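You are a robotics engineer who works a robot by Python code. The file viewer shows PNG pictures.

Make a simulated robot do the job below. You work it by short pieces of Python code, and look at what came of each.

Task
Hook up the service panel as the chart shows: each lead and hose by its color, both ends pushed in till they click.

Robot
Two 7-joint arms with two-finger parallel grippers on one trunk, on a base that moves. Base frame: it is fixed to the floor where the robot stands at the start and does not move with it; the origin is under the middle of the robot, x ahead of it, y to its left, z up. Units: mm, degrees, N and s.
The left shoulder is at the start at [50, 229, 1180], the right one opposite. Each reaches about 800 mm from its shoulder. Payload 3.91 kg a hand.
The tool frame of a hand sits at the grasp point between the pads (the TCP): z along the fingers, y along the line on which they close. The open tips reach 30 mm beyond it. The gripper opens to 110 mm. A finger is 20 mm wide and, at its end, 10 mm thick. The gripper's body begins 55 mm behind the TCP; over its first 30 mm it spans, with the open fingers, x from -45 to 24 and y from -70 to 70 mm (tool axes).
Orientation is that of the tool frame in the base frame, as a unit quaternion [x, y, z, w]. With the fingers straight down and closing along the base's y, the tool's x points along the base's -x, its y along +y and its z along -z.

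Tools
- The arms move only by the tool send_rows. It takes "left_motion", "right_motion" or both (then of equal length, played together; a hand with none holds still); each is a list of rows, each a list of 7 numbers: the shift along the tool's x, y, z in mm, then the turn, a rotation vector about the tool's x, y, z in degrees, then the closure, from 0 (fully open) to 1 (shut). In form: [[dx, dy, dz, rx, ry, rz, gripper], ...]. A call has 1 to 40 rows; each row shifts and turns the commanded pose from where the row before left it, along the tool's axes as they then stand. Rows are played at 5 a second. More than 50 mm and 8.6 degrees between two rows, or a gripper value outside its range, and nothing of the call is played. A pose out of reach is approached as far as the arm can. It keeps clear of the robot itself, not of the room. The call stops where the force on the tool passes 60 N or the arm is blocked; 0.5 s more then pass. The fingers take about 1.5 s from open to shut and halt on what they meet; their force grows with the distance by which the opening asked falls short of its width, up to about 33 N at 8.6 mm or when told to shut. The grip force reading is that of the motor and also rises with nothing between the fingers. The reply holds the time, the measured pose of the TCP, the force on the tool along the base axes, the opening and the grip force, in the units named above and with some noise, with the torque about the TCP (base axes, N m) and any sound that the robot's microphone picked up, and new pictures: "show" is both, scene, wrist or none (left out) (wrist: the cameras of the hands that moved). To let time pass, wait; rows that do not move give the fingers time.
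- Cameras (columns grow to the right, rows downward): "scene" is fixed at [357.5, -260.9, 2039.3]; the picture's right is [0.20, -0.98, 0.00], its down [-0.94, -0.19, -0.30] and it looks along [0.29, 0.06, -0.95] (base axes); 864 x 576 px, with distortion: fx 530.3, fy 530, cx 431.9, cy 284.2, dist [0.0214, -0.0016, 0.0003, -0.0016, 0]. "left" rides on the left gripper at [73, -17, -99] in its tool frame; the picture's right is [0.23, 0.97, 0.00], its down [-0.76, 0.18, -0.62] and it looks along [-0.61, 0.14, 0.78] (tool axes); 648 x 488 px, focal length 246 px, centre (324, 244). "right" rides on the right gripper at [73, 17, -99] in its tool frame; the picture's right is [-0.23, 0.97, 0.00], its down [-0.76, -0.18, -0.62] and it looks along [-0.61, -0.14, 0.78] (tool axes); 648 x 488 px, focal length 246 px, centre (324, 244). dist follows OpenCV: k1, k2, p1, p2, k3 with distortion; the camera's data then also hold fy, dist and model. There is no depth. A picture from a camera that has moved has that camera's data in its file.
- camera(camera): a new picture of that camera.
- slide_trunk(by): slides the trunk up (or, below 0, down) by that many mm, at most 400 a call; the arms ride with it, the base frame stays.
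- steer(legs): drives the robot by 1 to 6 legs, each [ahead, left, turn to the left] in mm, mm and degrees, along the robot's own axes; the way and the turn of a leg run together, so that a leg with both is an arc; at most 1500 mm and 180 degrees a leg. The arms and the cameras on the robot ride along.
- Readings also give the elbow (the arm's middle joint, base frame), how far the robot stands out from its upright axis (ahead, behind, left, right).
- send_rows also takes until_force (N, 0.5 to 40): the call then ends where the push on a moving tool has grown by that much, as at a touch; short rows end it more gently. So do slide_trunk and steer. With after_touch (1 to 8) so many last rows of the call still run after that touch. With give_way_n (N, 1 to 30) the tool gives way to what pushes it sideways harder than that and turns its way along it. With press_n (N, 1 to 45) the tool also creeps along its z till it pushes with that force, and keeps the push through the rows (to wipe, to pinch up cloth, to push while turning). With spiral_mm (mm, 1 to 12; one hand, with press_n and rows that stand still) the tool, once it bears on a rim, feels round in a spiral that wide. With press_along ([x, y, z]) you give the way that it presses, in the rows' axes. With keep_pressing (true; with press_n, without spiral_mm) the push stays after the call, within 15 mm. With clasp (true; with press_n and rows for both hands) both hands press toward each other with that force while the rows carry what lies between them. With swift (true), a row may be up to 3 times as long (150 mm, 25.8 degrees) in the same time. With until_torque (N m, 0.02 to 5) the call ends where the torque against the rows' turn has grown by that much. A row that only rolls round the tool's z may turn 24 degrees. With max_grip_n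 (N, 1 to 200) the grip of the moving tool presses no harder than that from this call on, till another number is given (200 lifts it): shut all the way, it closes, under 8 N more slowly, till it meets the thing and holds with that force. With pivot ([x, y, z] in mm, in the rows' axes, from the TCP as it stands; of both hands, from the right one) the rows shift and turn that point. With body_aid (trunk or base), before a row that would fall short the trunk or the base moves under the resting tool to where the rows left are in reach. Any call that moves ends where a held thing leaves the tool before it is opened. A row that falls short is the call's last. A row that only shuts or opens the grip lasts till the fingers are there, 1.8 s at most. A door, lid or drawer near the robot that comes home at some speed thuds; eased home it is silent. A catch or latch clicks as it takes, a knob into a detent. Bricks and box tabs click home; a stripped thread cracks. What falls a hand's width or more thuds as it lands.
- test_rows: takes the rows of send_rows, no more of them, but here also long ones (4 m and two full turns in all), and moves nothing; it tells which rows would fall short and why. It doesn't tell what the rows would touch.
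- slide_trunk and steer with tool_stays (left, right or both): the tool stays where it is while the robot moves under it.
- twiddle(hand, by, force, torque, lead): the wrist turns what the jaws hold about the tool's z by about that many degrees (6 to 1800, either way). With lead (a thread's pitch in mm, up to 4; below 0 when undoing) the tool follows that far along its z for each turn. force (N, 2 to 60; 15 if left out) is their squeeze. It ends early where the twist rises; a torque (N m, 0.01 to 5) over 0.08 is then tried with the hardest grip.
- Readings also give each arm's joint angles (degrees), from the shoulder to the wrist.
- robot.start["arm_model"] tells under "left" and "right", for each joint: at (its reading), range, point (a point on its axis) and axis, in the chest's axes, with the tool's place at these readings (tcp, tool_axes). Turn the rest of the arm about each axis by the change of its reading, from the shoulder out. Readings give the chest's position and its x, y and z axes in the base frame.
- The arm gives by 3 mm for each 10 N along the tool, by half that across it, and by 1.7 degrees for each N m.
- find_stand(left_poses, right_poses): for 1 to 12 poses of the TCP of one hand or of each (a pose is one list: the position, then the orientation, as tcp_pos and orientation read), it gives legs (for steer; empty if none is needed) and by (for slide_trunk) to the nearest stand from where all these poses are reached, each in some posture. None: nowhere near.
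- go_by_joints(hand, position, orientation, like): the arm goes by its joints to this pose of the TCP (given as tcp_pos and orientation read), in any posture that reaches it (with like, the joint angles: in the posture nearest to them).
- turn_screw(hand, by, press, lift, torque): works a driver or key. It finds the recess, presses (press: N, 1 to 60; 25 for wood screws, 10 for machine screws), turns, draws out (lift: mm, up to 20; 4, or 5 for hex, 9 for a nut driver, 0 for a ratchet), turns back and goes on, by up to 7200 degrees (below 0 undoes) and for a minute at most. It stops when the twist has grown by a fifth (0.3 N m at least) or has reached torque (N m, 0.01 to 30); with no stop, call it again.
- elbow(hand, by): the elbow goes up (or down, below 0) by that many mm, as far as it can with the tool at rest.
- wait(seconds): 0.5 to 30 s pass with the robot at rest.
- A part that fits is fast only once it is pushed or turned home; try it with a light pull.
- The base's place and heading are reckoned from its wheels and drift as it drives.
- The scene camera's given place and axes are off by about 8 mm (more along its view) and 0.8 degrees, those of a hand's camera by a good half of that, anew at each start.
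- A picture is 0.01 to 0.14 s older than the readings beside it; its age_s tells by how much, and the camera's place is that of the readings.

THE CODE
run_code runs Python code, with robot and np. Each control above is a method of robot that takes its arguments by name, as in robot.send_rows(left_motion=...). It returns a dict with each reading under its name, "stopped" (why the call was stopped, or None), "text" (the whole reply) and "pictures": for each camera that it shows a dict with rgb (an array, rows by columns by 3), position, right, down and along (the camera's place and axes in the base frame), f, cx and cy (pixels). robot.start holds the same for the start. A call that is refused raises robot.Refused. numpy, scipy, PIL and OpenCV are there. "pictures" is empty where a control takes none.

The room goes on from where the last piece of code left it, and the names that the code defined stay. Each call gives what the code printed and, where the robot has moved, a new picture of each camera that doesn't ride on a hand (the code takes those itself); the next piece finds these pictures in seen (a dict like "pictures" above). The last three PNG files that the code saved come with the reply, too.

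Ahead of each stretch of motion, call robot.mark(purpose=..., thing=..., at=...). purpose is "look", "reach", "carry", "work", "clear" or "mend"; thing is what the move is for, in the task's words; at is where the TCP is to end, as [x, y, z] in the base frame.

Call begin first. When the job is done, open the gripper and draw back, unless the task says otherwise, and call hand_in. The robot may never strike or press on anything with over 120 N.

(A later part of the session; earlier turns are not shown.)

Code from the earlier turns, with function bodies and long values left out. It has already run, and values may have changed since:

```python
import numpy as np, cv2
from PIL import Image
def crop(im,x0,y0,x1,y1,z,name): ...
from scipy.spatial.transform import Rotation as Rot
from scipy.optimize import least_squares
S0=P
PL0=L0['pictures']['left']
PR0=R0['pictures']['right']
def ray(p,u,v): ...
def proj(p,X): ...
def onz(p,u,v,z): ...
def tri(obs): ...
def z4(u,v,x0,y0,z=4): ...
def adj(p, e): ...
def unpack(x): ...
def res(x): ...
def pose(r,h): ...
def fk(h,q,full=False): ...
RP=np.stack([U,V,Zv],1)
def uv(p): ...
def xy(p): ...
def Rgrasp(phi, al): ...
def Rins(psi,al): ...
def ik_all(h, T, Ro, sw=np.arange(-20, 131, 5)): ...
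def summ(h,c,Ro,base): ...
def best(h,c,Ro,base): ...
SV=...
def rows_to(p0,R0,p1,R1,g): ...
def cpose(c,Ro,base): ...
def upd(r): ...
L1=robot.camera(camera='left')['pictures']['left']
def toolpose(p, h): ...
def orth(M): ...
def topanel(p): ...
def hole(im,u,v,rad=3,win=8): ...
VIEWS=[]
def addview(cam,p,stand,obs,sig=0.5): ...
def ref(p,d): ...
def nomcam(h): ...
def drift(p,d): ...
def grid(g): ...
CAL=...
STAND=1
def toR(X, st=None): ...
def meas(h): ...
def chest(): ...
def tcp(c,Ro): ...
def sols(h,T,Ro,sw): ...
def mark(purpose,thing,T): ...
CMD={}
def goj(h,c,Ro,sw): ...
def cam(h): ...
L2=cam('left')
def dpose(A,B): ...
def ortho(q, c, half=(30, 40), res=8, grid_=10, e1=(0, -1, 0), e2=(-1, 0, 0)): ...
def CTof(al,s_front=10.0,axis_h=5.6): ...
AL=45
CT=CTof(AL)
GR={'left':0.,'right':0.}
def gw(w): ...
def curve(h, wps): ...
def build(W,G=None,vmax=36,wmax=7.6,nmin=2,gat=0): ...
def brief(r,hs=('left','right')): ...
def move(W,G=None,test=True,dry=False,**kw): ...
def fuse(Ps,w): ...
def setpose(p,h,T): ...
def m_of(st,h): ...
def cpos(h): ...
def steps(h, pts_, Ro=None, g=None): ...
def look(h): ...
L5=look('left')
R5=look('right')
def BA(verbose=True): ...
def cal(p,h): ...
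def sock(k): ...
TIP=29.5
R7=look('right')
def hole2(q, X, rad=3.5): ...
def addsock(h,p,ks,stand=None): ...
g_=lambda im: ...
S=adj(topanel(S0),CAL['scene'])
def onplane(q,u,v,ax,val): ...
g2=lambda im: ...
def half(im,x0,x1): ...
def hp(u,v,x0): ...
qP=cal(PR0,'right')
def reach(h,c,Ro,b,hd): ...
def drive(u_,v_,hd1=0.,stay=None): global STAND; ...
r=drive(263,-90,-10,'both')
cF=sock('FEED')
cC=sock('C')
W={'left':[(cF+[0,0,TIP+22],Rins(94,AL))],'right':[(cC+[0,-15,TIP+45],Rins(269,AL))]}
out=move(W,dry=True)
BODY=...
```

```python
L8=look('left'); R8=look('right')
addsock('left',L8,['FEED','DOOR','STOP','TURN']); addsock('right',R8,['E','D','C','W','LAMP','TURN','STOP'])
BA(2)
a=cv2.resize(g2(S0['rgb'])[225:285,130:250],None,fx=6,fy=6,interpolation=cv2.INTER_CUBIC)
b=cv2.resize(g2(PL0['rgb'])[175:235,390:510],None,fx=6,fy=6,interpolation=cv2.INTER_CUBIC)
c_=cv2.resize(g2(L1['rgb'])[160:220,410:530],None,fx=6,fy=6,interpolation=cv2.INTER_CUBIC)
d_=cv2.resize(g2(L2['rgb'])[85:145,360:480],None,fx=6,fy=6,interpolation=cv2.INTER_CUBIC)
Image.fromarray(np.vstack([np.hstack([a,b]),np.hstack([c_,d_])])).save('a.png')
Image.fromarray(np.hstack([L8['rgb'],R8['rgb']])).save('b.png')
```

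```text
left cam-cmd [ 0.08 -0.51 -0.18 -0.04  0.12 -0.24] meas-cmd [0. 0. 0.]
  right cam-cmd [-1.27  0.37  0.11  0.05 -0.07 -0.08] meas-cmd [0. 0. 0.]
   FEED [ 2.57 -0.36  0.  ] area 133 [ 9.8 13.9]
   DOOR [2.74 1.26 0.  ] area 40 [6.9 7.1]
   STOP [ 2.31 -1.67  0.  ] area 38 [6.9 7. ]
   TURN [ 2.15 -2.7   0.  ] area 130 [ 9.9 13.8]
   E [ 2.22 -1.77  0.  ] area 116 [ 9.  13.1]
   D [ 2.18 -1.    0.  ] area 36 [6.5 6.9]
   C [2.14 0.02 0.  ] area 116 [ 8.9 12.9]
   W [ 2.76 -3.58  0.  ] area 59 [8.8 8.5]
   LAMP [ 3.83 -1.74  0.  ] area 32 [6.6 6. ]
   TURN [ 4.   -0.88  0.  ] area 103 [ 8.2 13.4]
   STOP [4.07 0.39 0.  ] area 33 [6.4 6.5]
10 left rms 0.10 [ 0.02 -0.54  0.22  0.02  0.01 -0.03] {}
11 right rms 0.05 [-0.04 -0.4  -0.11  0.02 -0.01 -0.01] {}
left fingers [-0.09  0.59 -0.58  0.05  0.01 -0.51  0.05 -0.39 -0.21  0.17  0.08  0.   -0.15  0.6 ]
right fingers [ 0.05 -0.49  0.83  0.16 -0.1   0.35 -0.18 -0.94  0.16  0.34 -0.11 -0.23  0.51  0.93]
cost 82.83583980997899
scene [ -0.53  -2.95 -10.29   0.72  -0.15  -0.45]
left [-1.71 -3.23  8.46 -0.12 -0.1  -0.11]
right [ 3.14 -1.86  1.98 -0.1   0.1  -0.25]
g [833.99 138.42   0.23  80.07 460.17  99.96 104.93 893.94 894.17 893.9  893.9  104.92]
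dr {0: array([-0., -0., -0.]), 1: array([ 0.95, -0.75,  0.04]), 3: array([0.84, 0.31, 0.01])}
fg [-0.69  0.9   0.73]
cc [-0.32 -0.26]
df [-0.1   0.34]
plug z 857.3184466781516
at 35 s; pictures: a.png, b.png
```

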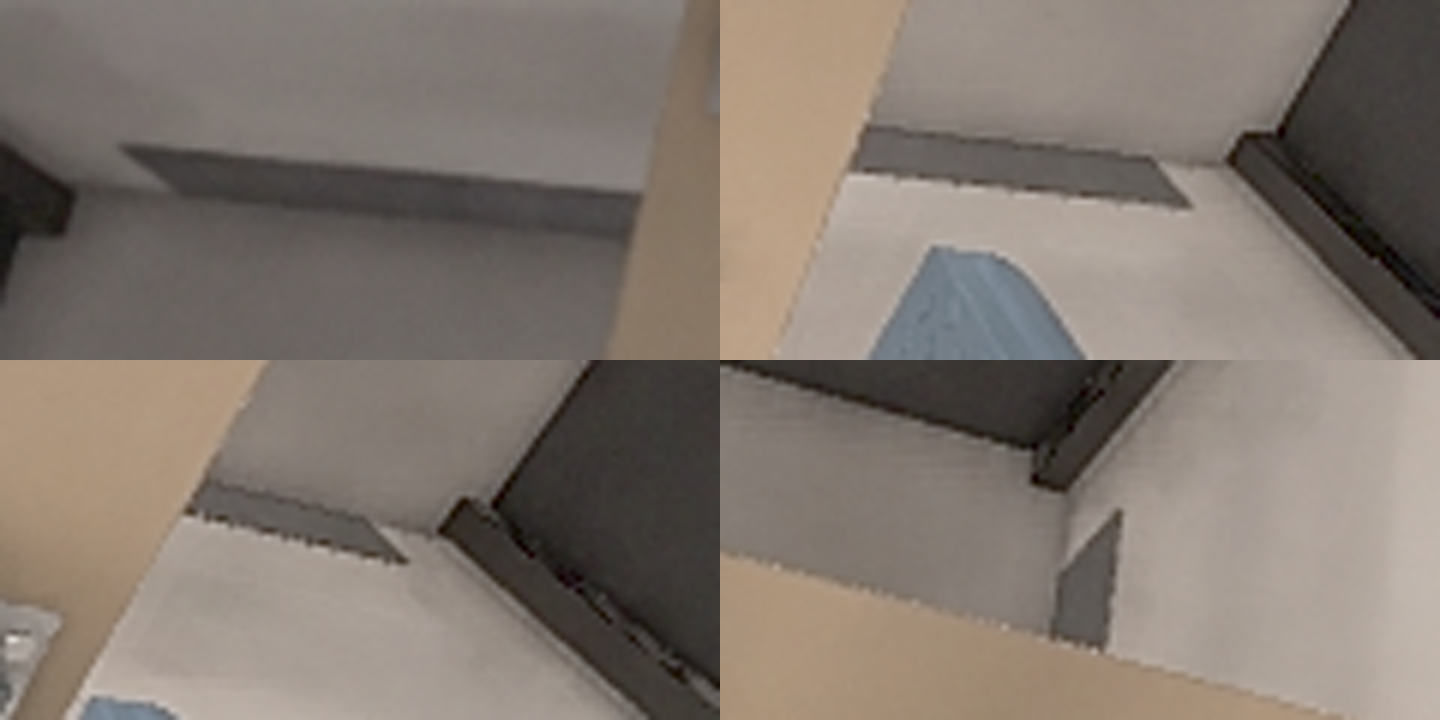

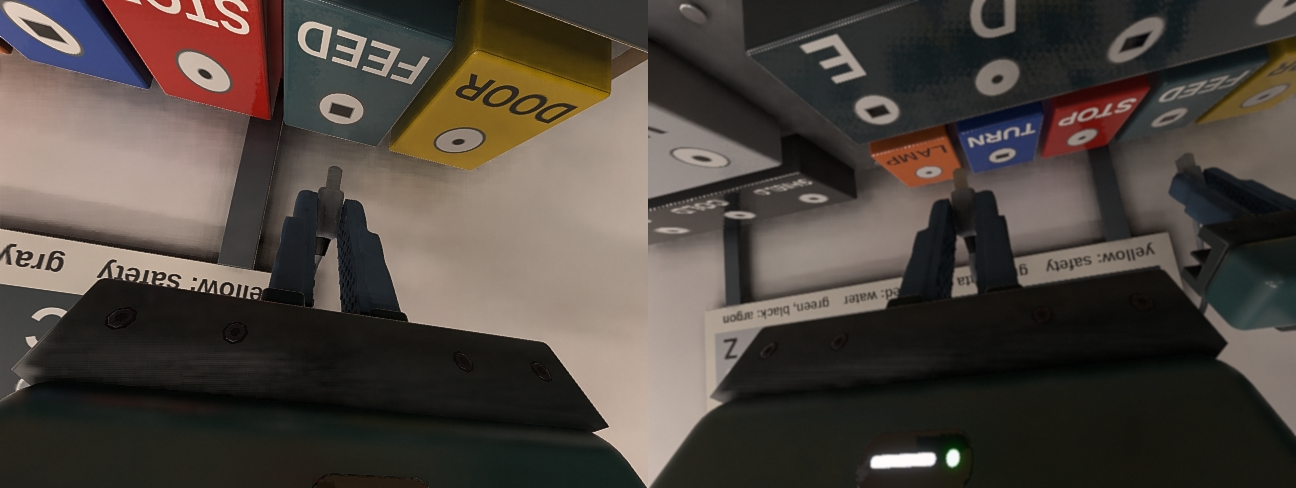

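```python
S=cal(S0,'scene')
def wc(p,h,st): return drift(cal(p,h),CAL['dr'][st])
qs=[(S,130,225),(wc(PL0,'left',0),390,175),(wc(L1,'left',1),410,160),(wc(L2,'left',1),360,85)]
for ps in([(120,145),(472,209),(408,203),(402,148)],[(178,195),(432,157),(365,157),(338,215)]):
    print(tri([(q,*z4(*p,x0,y0,6)) for (q,x0,y0),p in zip(qs,ps)]))
print('chart BL',tri([(S,*z4(203,436,255,30)),(wc(R7,'right',1),522.5,232.5)]))
print('chart BR',tri([(S,*z4(1260,524,255,30)),(wc(R7,'right',1),60,311)]))
```

```text
(array([988.68, 881.33,  97.56]), [array([0.3, 0.2]), array([-0. , -0.5]), array([0.3, 0.5]), array([0.2, 0.1])])
(array([992.42, 894.57,  -6.81]), [array([0.6, 0.1]), array([ 0.2, -0.4]), array([-0.1,  0.4]), array([ 0.2, -0.3])])
chart BL (array([ 982.58,   58.27, 1000.55]), [array([-0.,  0.]), array([-0.,  0.])])
chart BR (array([ 987.3 , -541.06, 1001.77]), [array([-0.1, -0.3]), array([-0.8, -0.1])])
at 35 s; pictures: none, as the robot has not moved
```

```python
cF=sock('FEED'); cC=sock('C'); print(cF,cC)
W={'left':[(cF+[-9,0,TIP+20],Rins(93.5,AL))],'right':[(cC+[0,-15,TIP+45],Rins(270,AL))]}
mark('carry','grey lead to FEED and C',tcp(cF+[0,0,TIP],Rins(93.5,AL)))
r=move(W)
L9=look('left'); R9=look('right')
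Image.fromarray(np.hstack([L9['rgb'],R9['rgb']])).save('a.png')
addsock('left',L9,['FEED','DOOR','STOP','C']); addsock('right',R9,['C','D','B','FEED','STOP'])
```

```text
[938.46  58.43 894.17] [833.84 -22.04 893.94]
t 38.5 stopped: None {"left joints allow a turn about the tool's z of": [90.0, -260.0], "right joints allow a turn about the tool's z of": [250.0, -110.0], 'stops so far': 1}
  left c [928.79  58.16 944.84] err [-0.61 -0.17  1.05 -0.31  0.02 -0.14] F [-0.12 -0.19 -0.5 ] w 13.9 g 33.1 q [ 82  40 -90  44 135 -72 -84]
  right c [831.74 -36.9  966.9 ] err [-2.11  0.15 -1.52 -0.04  0.11 -0.1 ] F [-0.57  0.26 -0.4 ] w 13.9 g 33.3 q [ 81  -1 -82  46 117 -65 -63]
  left cam-cmd [ 1.13 -0.99  0.06 -0.32 -0.04 -0.17] meas-cmd [-0.61 -0.17  1.05]
  right cam-cmd [-1.7   2.12 -0.83 -0.09  0.12 -0.17] meas-cmd [-2.11  0.15 -1.52]
   FEED [-0.76 -2.07  0.  ] area 125 [ 9.8 13.5]
   DOOR [-0.98  4.91  0.  ] area 467 [27.9 27.9]
   STOP [4.55 1.43 0.  ] area 485 [27.9 27.9]
   C [-1.86 -2.66  0.  ] area 135 [10.5 14.4]
   C [-0.6   1.58  0.  ] area 108 [ 9.  12.2]
   D [-1.45 -3.87  0.  ] area 543 [27.9 27.9]
   B [-0.74  2.13  0.  ] area 27 [5.6 5.6]
   FEED [-0.42  2.3   0.  ] area 102 [ 8.9 12.5]
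   STOP [-0.53  1.58  0.  ] area 30 [6.1 6. ]
at 38 s; pictures: scene, a.png
```

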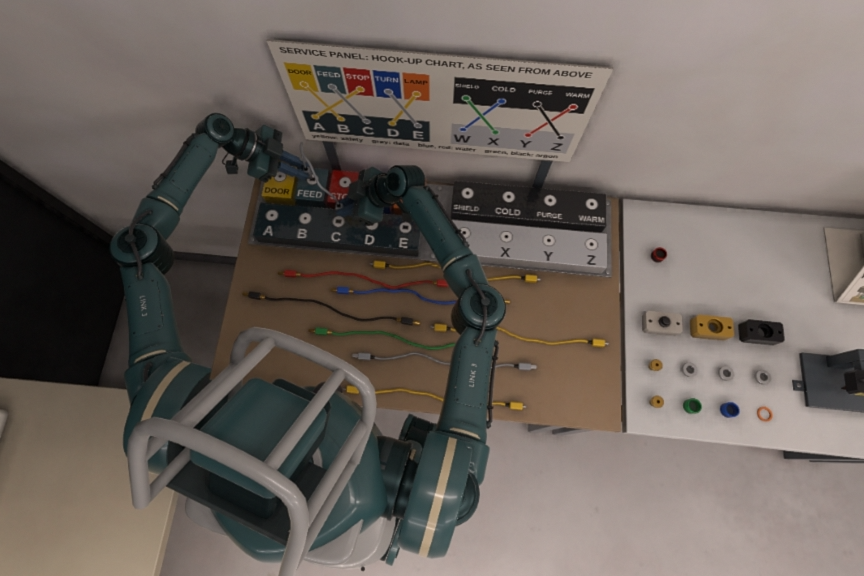

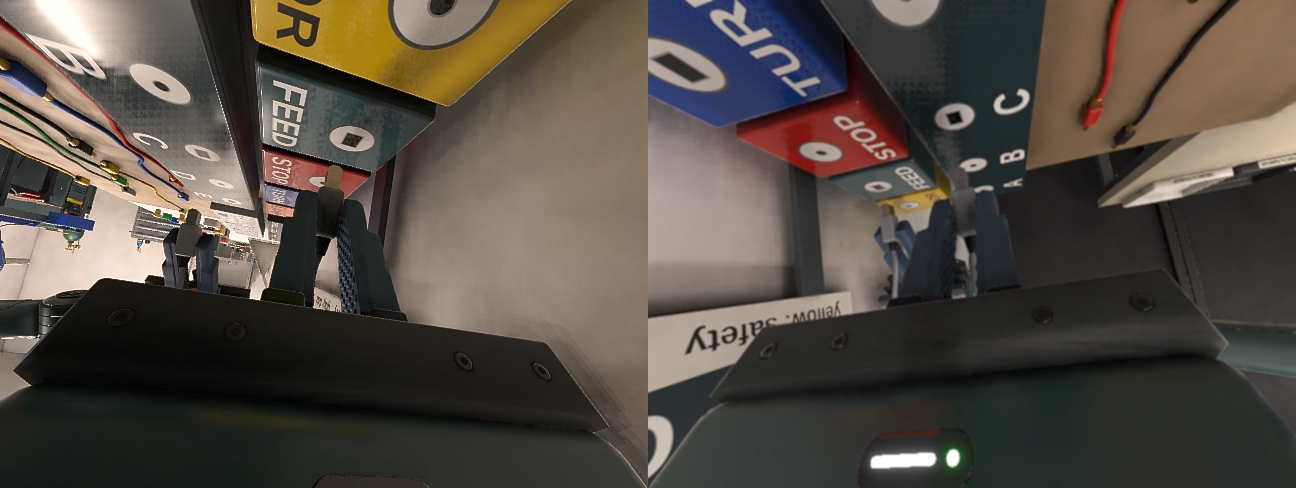

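```python
VIEWS.pop();VIEWS.pop()
addsock('left',L9,['FEED','B']); addsock('right',R9,['C','B','FEED','STOP','TURN'])
BA(2)
a_=np.radians(AL); TT=np.array([np.cos(a_),0,np.sin(a_)]); UP=np.array([np.sin(a_),0,-np.cos(a_)]); YY=np.array([0,1.,0])
def toolcam(p,h):
    q=adj(nomcam(h),CAL[h]); q['cx']+=CAL['cc'][0]; q['cy']+=CAL['cc'][1]; q['f']+=CAL['df'][0 if h=='left' else 1]; q['rgb']=p['rgb']; return q
def inhand(p,h,res=10,half=(24,15),c0=12): return ortho(toolcam(p,h),CT+c0*TT,half=half,res=res,grid_=5,e1=-YY,e2=TT)
def localize(h,p,ks,verbose=True):
    # true tool pose in this stand's frame, from the sockets in the picture
    q=cal(p,h); X=[];O=[]
    for k in ks:
        H,ar,sz=hole2(q,sock(k)); ex=(122 if k in('FEED','TURN','C','E') else 38 if SV[k][1]>-250 else 62)
        if .6*ex<ar<1.4*ex: X.append(sock(k)); O.append(proj(q,H))
        else: print('   rejected',k,round(ar))
    X=np.array(X);O=np.array(O)
    f=lambda e:np.r_[(np.atleast_2d(proj(adj(q,e),X))-O).ravel()/0.15,e/[1.,1,1,.15,.15,.15]]
    o=least_squares(f,np.zeros(6),loss='soft_l1',f_scale=2); q2=adj(q,o.x); tc=toolcam(p,h)
    Ro=np.stack([q2[k] for k in('right','down','along')],1)@np.stack([tc[k] for k in('right','down','along')],1).T
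    T=(q2['position']-Ro@tc['position'],Ro)
    cov=np.linalg.inv(o.jac.T@o.jac)
    if verbose: print('  ',h,'res px',o.fun[:-6]*.15,'c true-cmd',T[0]+Ro@CT-cpos(h),'rot',dpose(T,CMD[h])[3:],'sd',np.sqrt(np.diag(cov))[:3])
    return T,q2
TL,qL=localize('left',L9,['FEED','B']); TR,qR=localize('right',R9,['C','B','FEED','STOP','TURN'])
Image.fromarray(g_(np.hstack([inhand(L5,'left'),inhand(L9,'left'),inhand(R5,'right'),inhand(R9,'right')]))).save('a.png')
Image.fromarray(np.hstack([ortho(qL,sock(k),half=(17,17),res=8,grid_=5) for k in('FEED','B','DOOR','C')]+[ortho(qR,sock('C'),half=(17,17),res=8,grid_=5)])).save('b.png')
```

```text
FEED [-0.76 -2.07  0.  ] area 125 [ 9.8 13.5]
   B [-1.87 -2.34  0.  ] area 38 [7. 7.]
   C [-0.6   1.58  0.  ] area 108 [ 9.  12.2]
   B [-0.74  2.13  0.  ] area 27 [5.6 5.6]
   FEED [-0.42  2.3   0.  ] area 102 [ 8.9 12.5]
   STOP [-0.53  1.58  0.  ] area 30 [6.1 6. ]
   TURN [-0.68  1.53  0.  ] area 125 [ 9.2 13.4]
12 left rms 0.04 [ 0.39 -0.56 -0.09  0.02  0.01  0.02] {}
13 right rms 0.09 [-0.08 -0.03 -0.51  0.02 -0.02  0.  ] {}
left fingers [-0.05  0.64 -0.55  0.12 -0.06 -0.51 -0.02 -0.36 -0.34  0.18  0.14  0.04 -0.09  0.66]
right fingers [ 0.14 -0.53  0.9   0.14 -0.21  0.35 -0.27 -0.93  0.26  0.3  -0.19 -0.24  0.42  0.94]
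cost 85.7140420379198
scene [-0.74 -3.43 -9.88  0.68 -0.16 -0.46]
left [-1.7  -3.02  7.92 -0.11 -0.1  -0.1 ]
right [ 3.17 -1.57  1.4  -0.07  0.09 -0.26]
g [833.29 138.22   0.24  79.97 459.68  99.89 104.8  894.4  894.57 894.34 894.27 104.85]
dr {0: array([-0., -0., -0.]), 1: array([ 0.8 , -0.66,  0.05]), 3: array([0.86, 0.2 , 0.  ])}
fg [-0.66  1.    0.57]
cc [-0.35 -0.18]
df [0.08 0.47]
plug z 857.5566997020642
   left res px [-0.    0.    0.01 -0.01] c true-cmd [ 0.38 -0.21 -0.26] rot [-0.15 -0.03 -0.09] sd [0.41 0.36 0.27]
   right res px [ 0.03  0.01 -0.05 -0.01 -0.07 -0.06  0.11  0.05 -0.03 -0.  ] c true-cmd [-1.16  0.24 -0.72] rot [-0.13  0.07 -0.15] sd [0.33 0.23 0.13]
at 38 s; pictures: a.png, b.png
```

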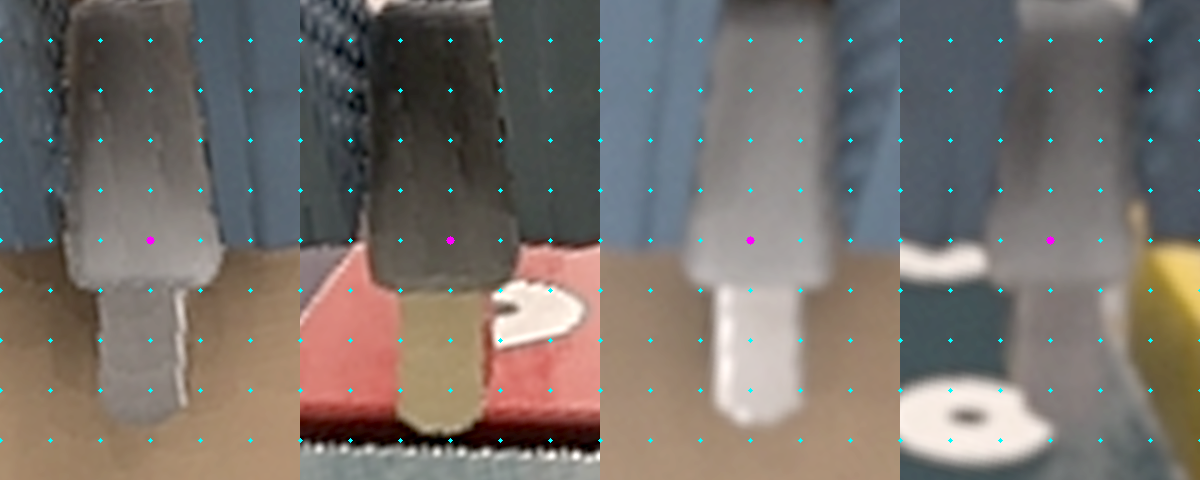

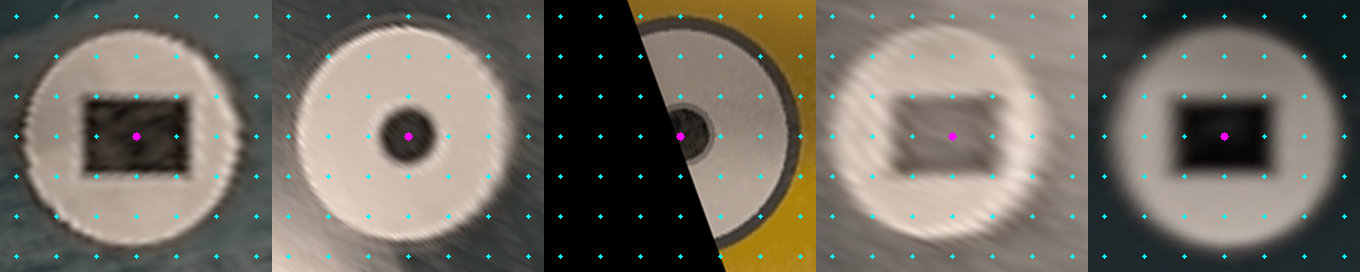

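```python
def err_c(h,T): return T[0]+T[1]@CT-cpos(h)
eL=err_c('left',TL); cF=sock('FEED')-eL
Ri=Rins(93.0,AL); c0=cpos('left'); c1=cF+[0,0,28.2+3.5]
mark('carry','grey plug to FEED',tcp(c1,Ri))
rows,Ps=steps('left',[c0+(c1-c0)*a for a in(.25,.55,.8,.93,1)],Ri)
r=upd(robot.send_rows(left_motion=rows,until_force=4)); CMD['left']=Ps[-1]; brief(r,['left'])
L10=look('left'); TL,qL=localize('left',L10,['FEED','B'])
def side(q,k,psi,res=9):
    e=np.array([np.cos(np.radians(psi+90)),np.sin(np.radians(psi+90)),0])
    return ortho(q,sock(k)+[0,0,10],half=(25,25),res=res,grid_=5,e1=e,e2=(0,0,-1))
Image.fromarray(np.hstack([g_(side(qL,'FEED',90)),cv2.resize(L10['rgb'][120:270,270:420],None,fx=3,fy=3,interpolation=cv2.INTER_CUBIC)])).save('a.png')
```

```text
t 39.8 stopped: None {"left joints allow a turn about the tool's z of": [80.0, -260.0], 'stops so far': 1}
  left c [937.28  58.42 925.54] err [ 0.14 -0.18 -1.11 -0.31 -0.02 -0.15] F [ 0.27 -0.33 -0.7 ] w 13.9 g 33.1 q [ 80  36 -89  36 135 -74 -88]
  left cam-cmd [ 0.44 -0.67 -1.24 -0.17 -0.01 -0.09] meas-cmd [ 0.14 -0.18 -1.11]
   rejected FEED 220
   left res px [ 0.   -0.01] c true-cmd [ 0.37 -0.1  -1.39] rot [-0.11 -0.03 -0.07] sd [0.66 0.55 0.79]
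at 40 s; pictures: scene, a.png
```

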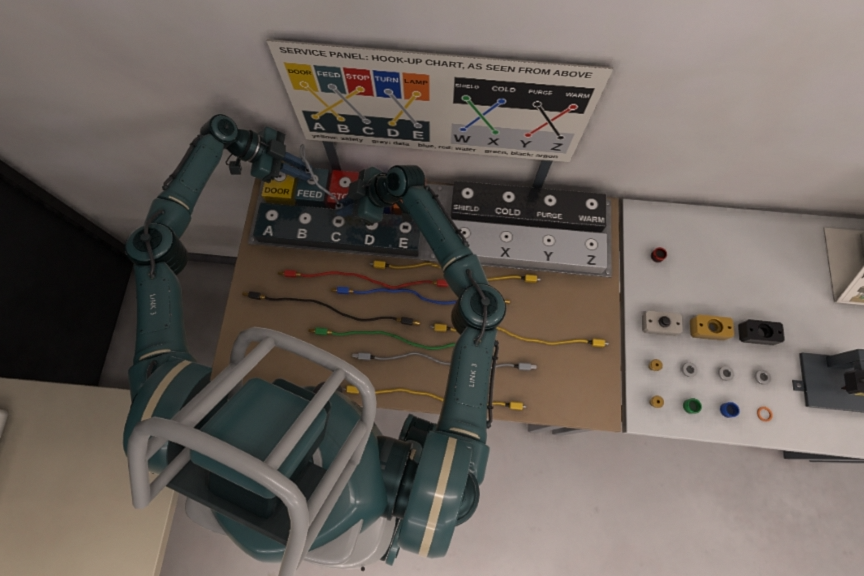

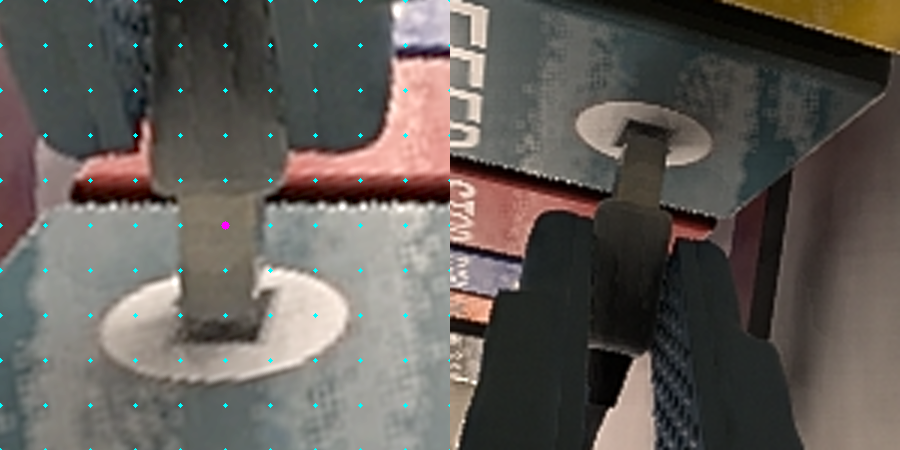

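```python
c0=cpos('left'); 
mark('work','grey plug into FEED',tcp(c0-[0,0,17],Ri))
rows,Ps=steps('left',[c0-[0,0,z] for z in np.arange(2,21,2)])
r=upd(robot.send_rows(left_motion=rows,until_force=15)); CMD['left']=Ps[-1]; brief(r,['left']); print(r['left_ft_torque'],cpos('left'))
L11=cam('left')
Image.fromarray(cv2.resize(g_(L11['rgb'])[120:270,270:420],None,fx=4,fy=4,interpolation=cv2.INTER_CUBIC)).save('a.png')
```

```text
t 42.2 stopped: None {"left joints allow a turn about the tool's z of": [80.0, -270.0], 'stops so far': 1}
  left c [936.51  58.27 914.93] err [-0.66 -0.1   7.99 -1.04 -0.21 -0.23] F [-0.89  0.1  11.9 ] w 13.9 g 32.9 q [ 78  35 -88  33 136 -74 -91]
[-0.26, -0.02, -0.07] [937.19  58.7  906.53]
at 42 s; pictures: scene, a.png
```

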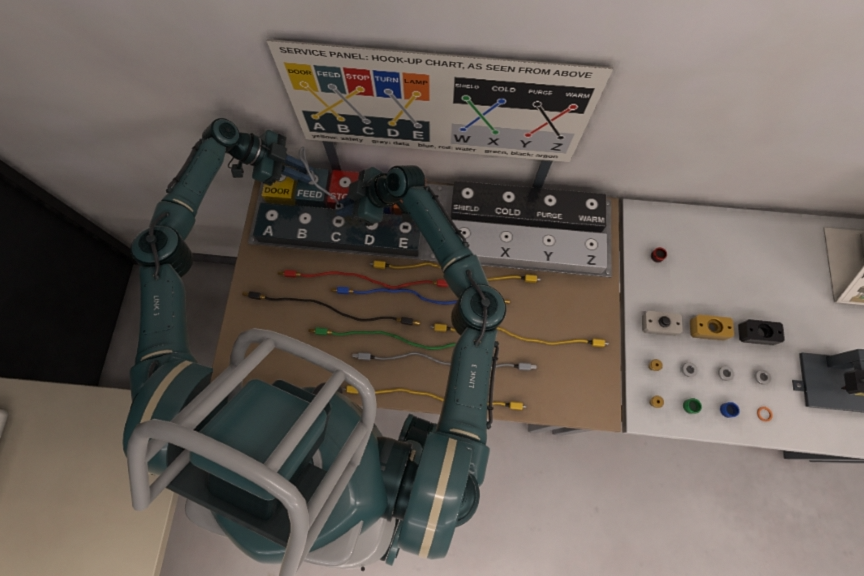

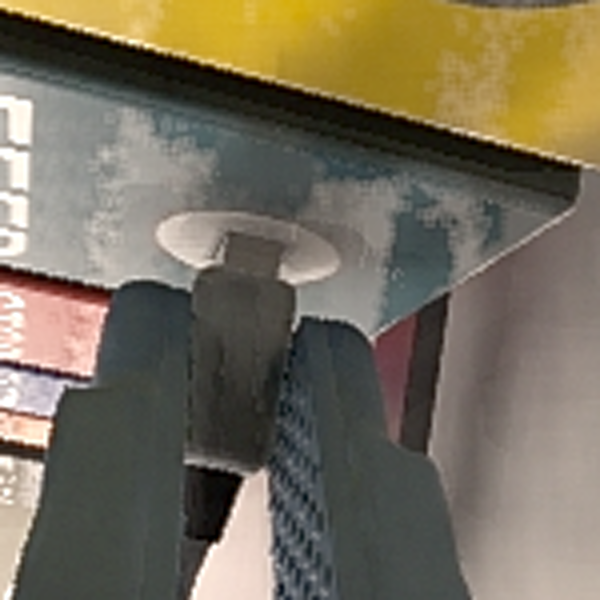

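```python
c0=cpos('left')
rows,Ps=steps('left',[c0-[0,0,z] for z in np.arange(2,15,2)])
r=upd(robot.send_rows(left_motion=rows,until_force=13)); CMD['left']=Ps[-1]; brief(r,['left']); print(r['left_ft_torque'],cpos('left'))
L11=cam('left')
Image.fromarray(cv2.resize(g_(L11['rgb'])[120:270,270:420],None,fx=4,fy=4,interpolation=cv2.INTER_CUBIC)).save('a.png')
```

```text
t 44.3 stopped: stopped in row 7 (left hand): the force on the tool changed by as much as was asked; the commanded pose now lies on the row's line, as far along as the tool got {"left joints allow a turn about the tool's z of": [80.0, -270.0], 'heard': 'snap', 'stops so far': 1, 'stopped in row 7 (left hand)': "the force on the tool changed by as much as was asked; the commanded pose now lies on the row's line, as far along as the tool got"}
  left c [938.12  56.92 910.28] err [ 1.   -1.49 17.39 -0.92  0.11 -0.1 ] F [-2.45  0.57  4.2 ] w 13.9 g 33.1 q [ 77  34 -87  32 135 -75 -91]
[-0.06, 0.01, -0.05] [937.19  58.7  892.53]
at 44 s; pictures: scene, a.png
```

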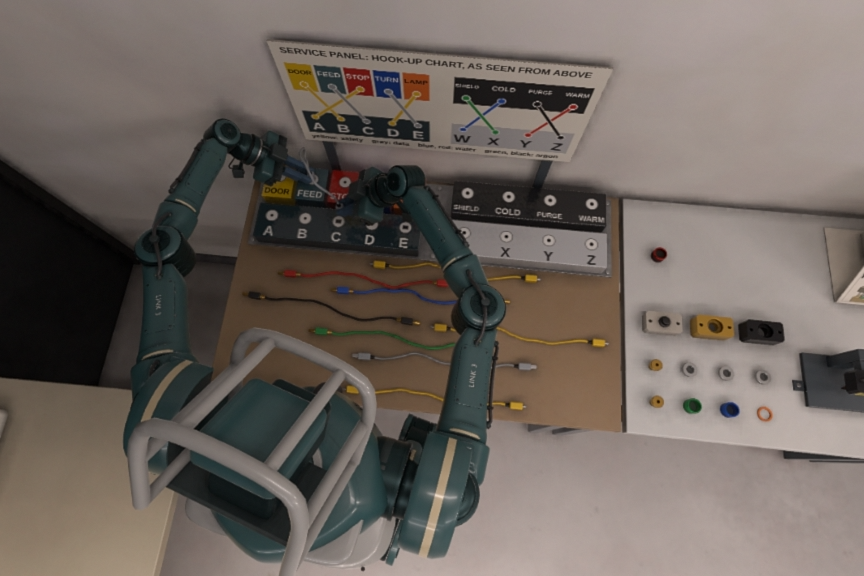

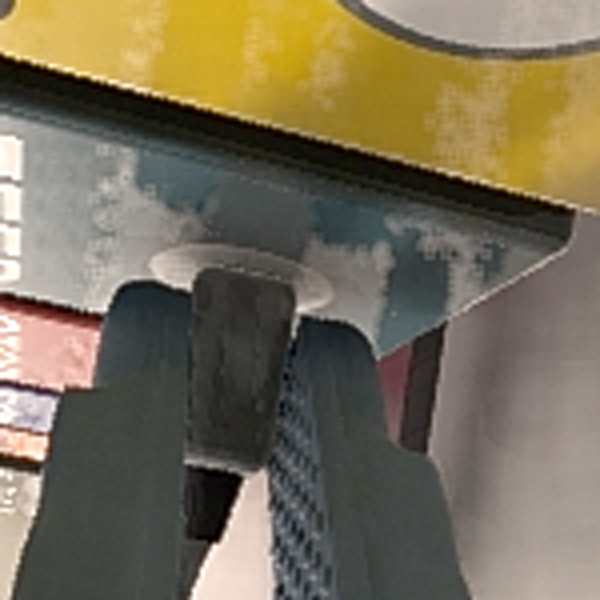

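```python
CMD['left']=(tcp([c0[0],c0[1],908.5],Ri),Ri); c0=cpos('left'); z0=(meas('left')[0]+meas('left')[1]@CT)[2]
mark('work','light pull on the grey plug in FEED',tcp(c0+[0,0,2],Ri))
rows,Ps=steps('left',[c0+[0,0,z] for z in (1.5,3,4,5,5,5)])
r=upd(robot.send_rows(left_motion=rows,until_force=10)); CMD['left']=Ps[-1]; brief(r,['left']); print(r['left_ft_torque'],cpos('left'),z0)
```

```text
t 45.6 stopped: None {"left joints allow a turn about the tool's z of": [80.0, -270.0], 'stops so far': 1}
  left c [938.1   56.66 910.26] err [ 1.05 -1.99 -3.28 -0.12  0.1  -0.28] F [ 0.54 -3.38 -4.1 ] w 13.9 g 32.8 q [ 78  34 -87  33 134 -75 -90]
[-0.06, -0.05, -0.01] [937.19  58.7  913.5 ] 910.2804968808879
at 46 s; pictures: scene
```

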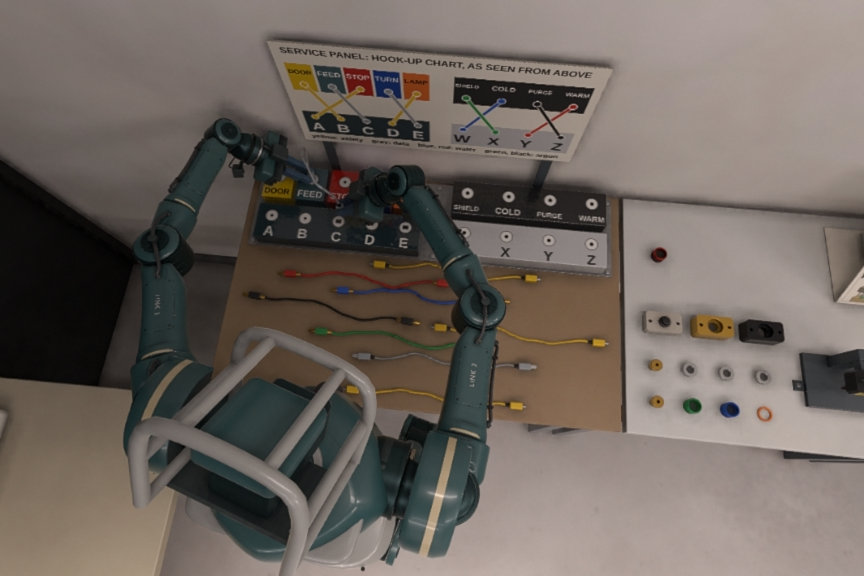

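```python
def move(W,G=None,test=True,dry=False,pre=None,post=None,**kw):
    # pre: {hand:grip} one still row first; post: {hand:grip} one still row last
    bk={k:kw.pop(k) for k in('vmax','wmax','nmin','gat') if k in kw}
    G=dict(G or {}); old=dict(GR)
    if pre: GR.update(pre)
    try: out=build(W,G,**bk)
    finally: g0=dict(GR); GR.update(old)
    args={h+'_motion':([[0.]*6+[g0[h]]] if pre else [])+out[h][0]+([[0.]*6+[post.get(h,out[h][0][-1][6])]] if post else []) for h in out}
    if test:
        tr=robot.test_rows(**args)
        if 'every row is in reach' not in tr['text'] or dry:
            print('TEST',len(list(args.values())[0]),tr['text'])
            if dry: return out
            raise Exception('short')
    r=upd(robot.send_rows(**args,**kw))
    for h in out:
        CMD[h]=out[h][1][-1]; GR[h]=args[h+'_motion'][-1][6]
    brief(r,list(out))
    if r['stopped']:
        for h in out: CMD[h]=meas(h)
    return r
def brief(r,hs=('left','right')):
    print('t',r.get('t'),'stopped:',(r['stopped'] or '')[:110],{k:v for k,v in r.items() if not k.startswith(('left','right','chest','trunk','robot','stands','stop')) and k not in('t','text','pictures')})
    for h in hs: print(' ',h,'c',meas(h)[0]+meas(h)[1]@CT,'err',dpose(meas(h),CMD[h]),'F',uv(r[h+'_ft_force']),'w',r[h+'_width'],'g',r[h+'_gripper_force'],'q',np.round(r[h+'_joint angles']).astype(int))
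eR=err_c('right',TR)*0.7; cC=sock('C')-eR+[0,-0.5,0]; RiR=Rins(270,AL); c0=cpos('left')
W={'left':[(c0+[-5,35,35],Rins(95,AL),.2),([820,120,1010],Rins(100,AL+15),.55),([640,70,1000],Rgrasp(85,8),1)],
   'right':[(cpos('right')*.85+.15*(cC+[0,0,32]),RiR,.2),(cC+[0,-2,48],RiR,.55),(cC+[0,0,28.2+4],RiR,1)]}
mark('clear','grey plug in FEED',tcp([640,70,1000],Rgrasp(85,8)))
r=move(W,pre={'left':gw(32)})
R10=look('right'); TR,qR=localize('right',R10,['FEED','STOP','TURN','B'][1:])
Image.fromarray(np.hstack([g_(side(qR,'C',270,res=9)),cv2.resize(R10['rgb'],None,fx=450/488,fy=450/488,interpolation=cv2.INTER_AREA)])).save('a.png')
```

```text
t 50.1 stopped:  {}
  left c [639.52  71.66 997.98] err [-0.45  1.6  -2.02  0.11  0.07  0.02] F [ 0.12 -0.72  0.2 ] w 32.1 g 0.1 q [ 108   56 -101  129   98  -95  -14]
  right c [832.26 -22.59 925.47] err [-1.75  0.03 -1.59 -0.11  0.1  -0.28] F [ 0.19 -1.03  0.1 ] w 13.9 g 32.7 q [ 77  -4 -82  40 115 -63 -67]
  right cam-cmd [-1.12  0.65 -0.56 -0.11  0.14 -0.34] meas-cmd [-1.75  0.03 -1.59]
   rejected TURN 520
   rejected B 405
   right res px [0. 0.] c true-cmd [-0.97  0.32 -0.61] rot [-0.06  0.07 -0.17] sd [0.67 0.49 0.87]
at 50 s; pictures: scene, a.png
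```

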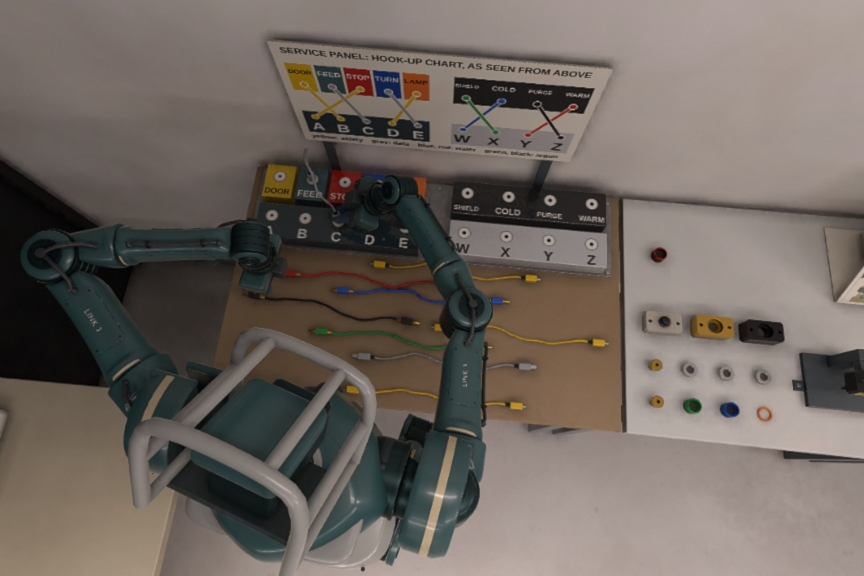

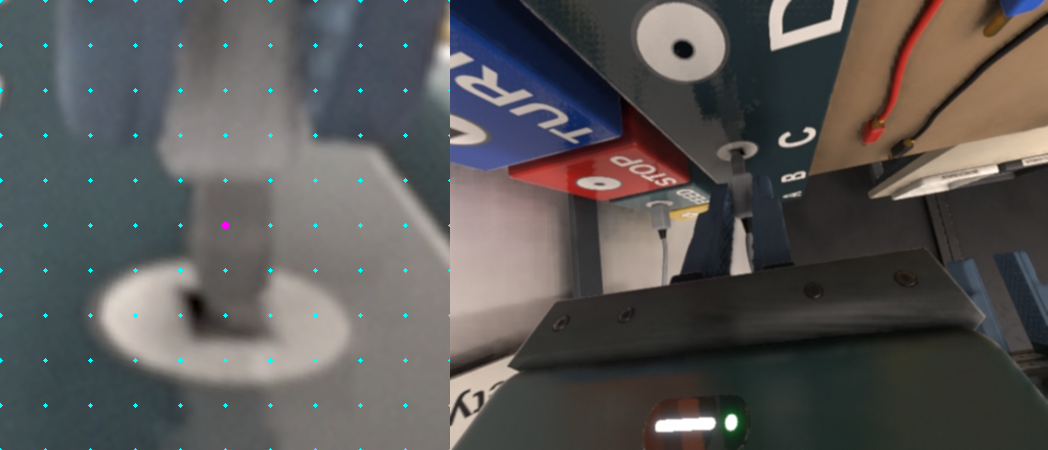

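```python
TR,qR=localize('right',R10,['STOP','D'])
def cm(h): T=meas(h); return T[0]+T[1]@CT
def push(h,zs,force,dxy=(0,0),Rs=None):
    c0=cpos(h); Ro=CMD[h][1]; Ps=[CMD[h]]
    for i,z in enumerate(zs):
        Rm=Ro if Rs is None else Rs[i]; Ps.append((tcp(np.r_[c0[:2]+dxy,z],Rm),Rm))
    rows=[[float(a) for a in rows_to(*Ps[i],*Ps[i+1],GR[h])[0]] for i in range(len(zs))]
    kw={'until_force':force} if force else {}
    r=upd(robot.send_rows(**{h+'_motion':rows},**kw)); CMD[h]=Ps[-1]
    F=uv(r[h+'_ft_force'])
    if r['stopped']:
        k=min(range(len(Ps)),key=lambda i:abs((Ps[i][0]+Ps[i][1]@CT)[2]-cm(h)[2]))
        CMD[h]=(tcp(np.r_[c0[:2]+dxy,cm(h)[2]-0.45*F[2]],Ps[k][1]),Ps[k][1])
    print('  push',h,'t',r['t'],'cmd',cpos(h),'meas',cm(h),'F',F,'Tq',uv(r[h+'_ft_torque']),'heard',r.get('heard'),(r['stopped'] or '')[:60])
    return r,F
def pull(h,name):
    z0=cm(h)[2]; zc=cpos(h)[2]; mark('work','light pull on the '+name,CMD[h][0]+[0,0,2])
    z1=z0+3.0; n=max(3,int(np.ceil((z1-zc)/3))); zs=list(zc+(z1-zc)*np.sin(np.linspace(0,np.pi/2,n+1)[1:]))+[z1,z1]
    r,F=push(h,zs,None); ok=F[2]<-2 and cm(h)[2]-z0<1.6
    print('  pull: moved %.1f, force %.1f ->'%(cm(h)[2]-z0,F[2]),'holds' if ok else 'NOT SURE'); return ok
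def insert(h,k,name,tip,home=15.7,dxy=(0,0),f2=22,over=14):
    zf=sock(k)[2]; mark('work',name+' into '+k,tcp(sock(k)+[0,0,home],CMD[h][1]))
    z=cpos(h)[2]; r,F=push(h,list(np.linspace(z,zf+home-2,int(np.ceil((z-zf-home+2)/2.5))+1)[1:]),14,dxy)
    depth=zf+tip-cm(h)[2]; print('  depth %.1f'%depth)
    if 'snap' not in str(r.get('heard')) and 'click' not in str(r.get('heard')):
        if depth<3: print('  ON THE RIM?'); return False
        z=cpos(h)[2]; r,F=push(h,list(np.linspace(z,zf+home-over,int(np.ceil((z-zf-home+over)/2.5))+1)[1:]),f2)
        if not r.get('heard'): print('  NO CLICK YET'); return False
    return pull(h,name+' in '+k)
e=err_c('right',TR); print(sock('C')-(cpos('right')+e))
```

```text
right res px [ 0.  0.  0. -0.] c true-cmd [-1.08  0.19 -0.57] rot [-0.06  0.06 -0.17] sd [0.16 0.45 0.36]
[  0.27   0.47 -32.13]
at 50 s; pictures: none, as the robot has not moved
```

```python
ok=insert('right','C','grey plug',28.2,dxy=(0.3,0.2)); print(ok)
R11=cam('right')
Image.fromarray(cv2.resize(g_(R11['rgb'])[110:270,160:400],None,fx=3.5,fy=3.5,interpolation=cv2.INTER_CUBIC)).save('a.png')
```

```text
push right t 52.1 cmd [834.23 -22.39 908.1 ] meas [831.84 -19.62 913.85] F [-2.69 -0.71 10.4 ] Tq [0.2  0.11 0.07] heard None 
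  depth 8.8
  push right t 53.3 cmd [834.23 -22.39 896.1 ] meas [833.64 -21.19 909.93] F [-4.04 -1.98 23.3 ] Tq [0.29 0.13 0.09] heard snap 
  push right t 55.0 cmd [834.23 -22.39 912.93] meas [833.   -20.73 909.39] F [-2.99  2.14 -6.7 ] Tq [-0.07  0.04  0.04] heard None 
  pull: moved -0.5, force -6.7 -> holds
True
at 55 s; pictures: scene, a.png
```

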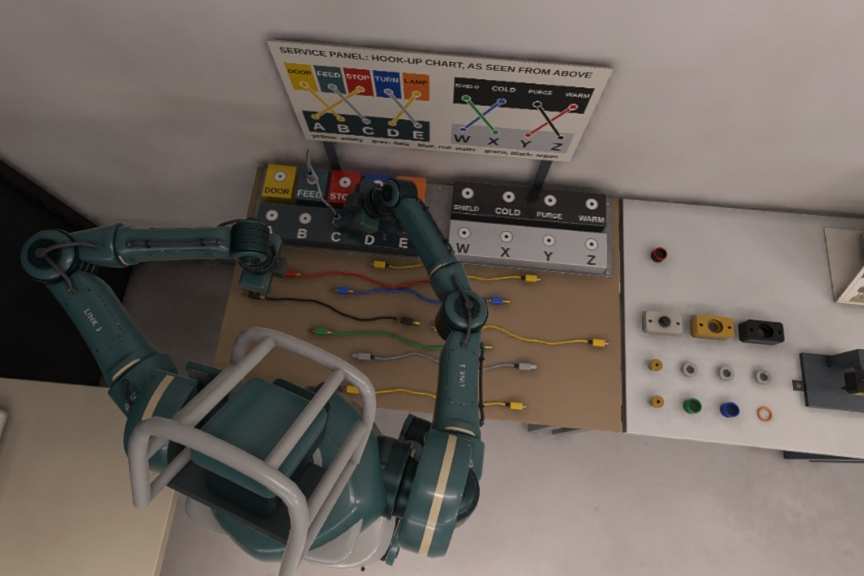

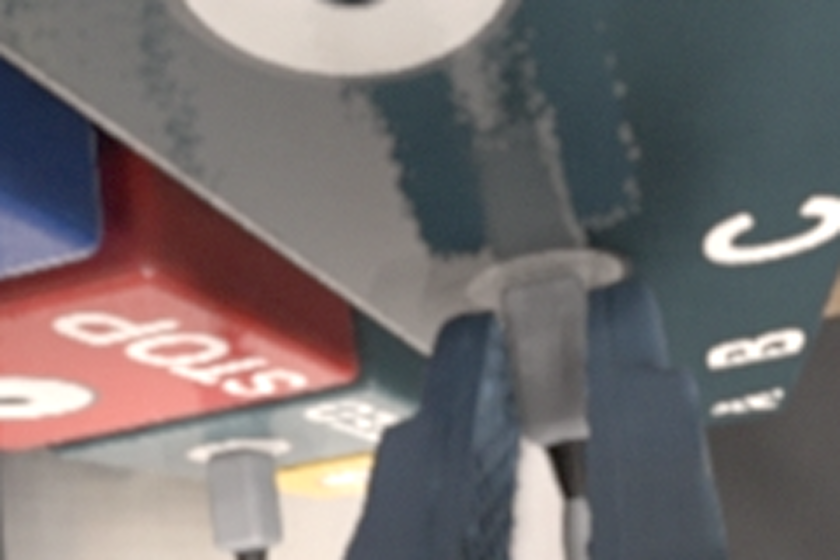

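```python
c0=cpos('right')
W={'right':[(c0+[0,-35,35],Rins(270,AL),.2),([720,-190,1010],Rins(270,AL+25),.6),([560,-310,985],Rgrasp(-90,10),1)]}
mark('clear','grey plug in C',tcp([560,-310,985],Rgrasp(-90,10)))
r=move(W,pre={'right':gw(32)})
R12=look('right'); L12=look('left'); S2=cam('scene')
Image.fromarray(np.hstack([L12['rgb'],R12['rgb']])).save('a.png')
crop(g_(S2['rgb']),250,130,440,260,5,'b.png')
```

```text
t 59.7 stopped:  {}
  right c [ 557.06 -308.05  984.93] err [-2.99  1.99 -0.07 -0.08 -0.14 -0.41] F [-0.24 -0.38  0.1 ] w 31.5 g 0.1 q [ 105   43 -100  131   96  -93  -13]
  right cam-cmd [-2.33  2.23  1.58 -0.03 -0.18 -0.39] meas-cmd [-2.99  1.99 -0.07]
  left cam-cmd [-0.71  1.68 -1.48  0.03  0.15 -0.1 ] meas-cmd [ 1.14  0.42 -1.42]
at 60 s; pictures: scene, a.png, b.png
```

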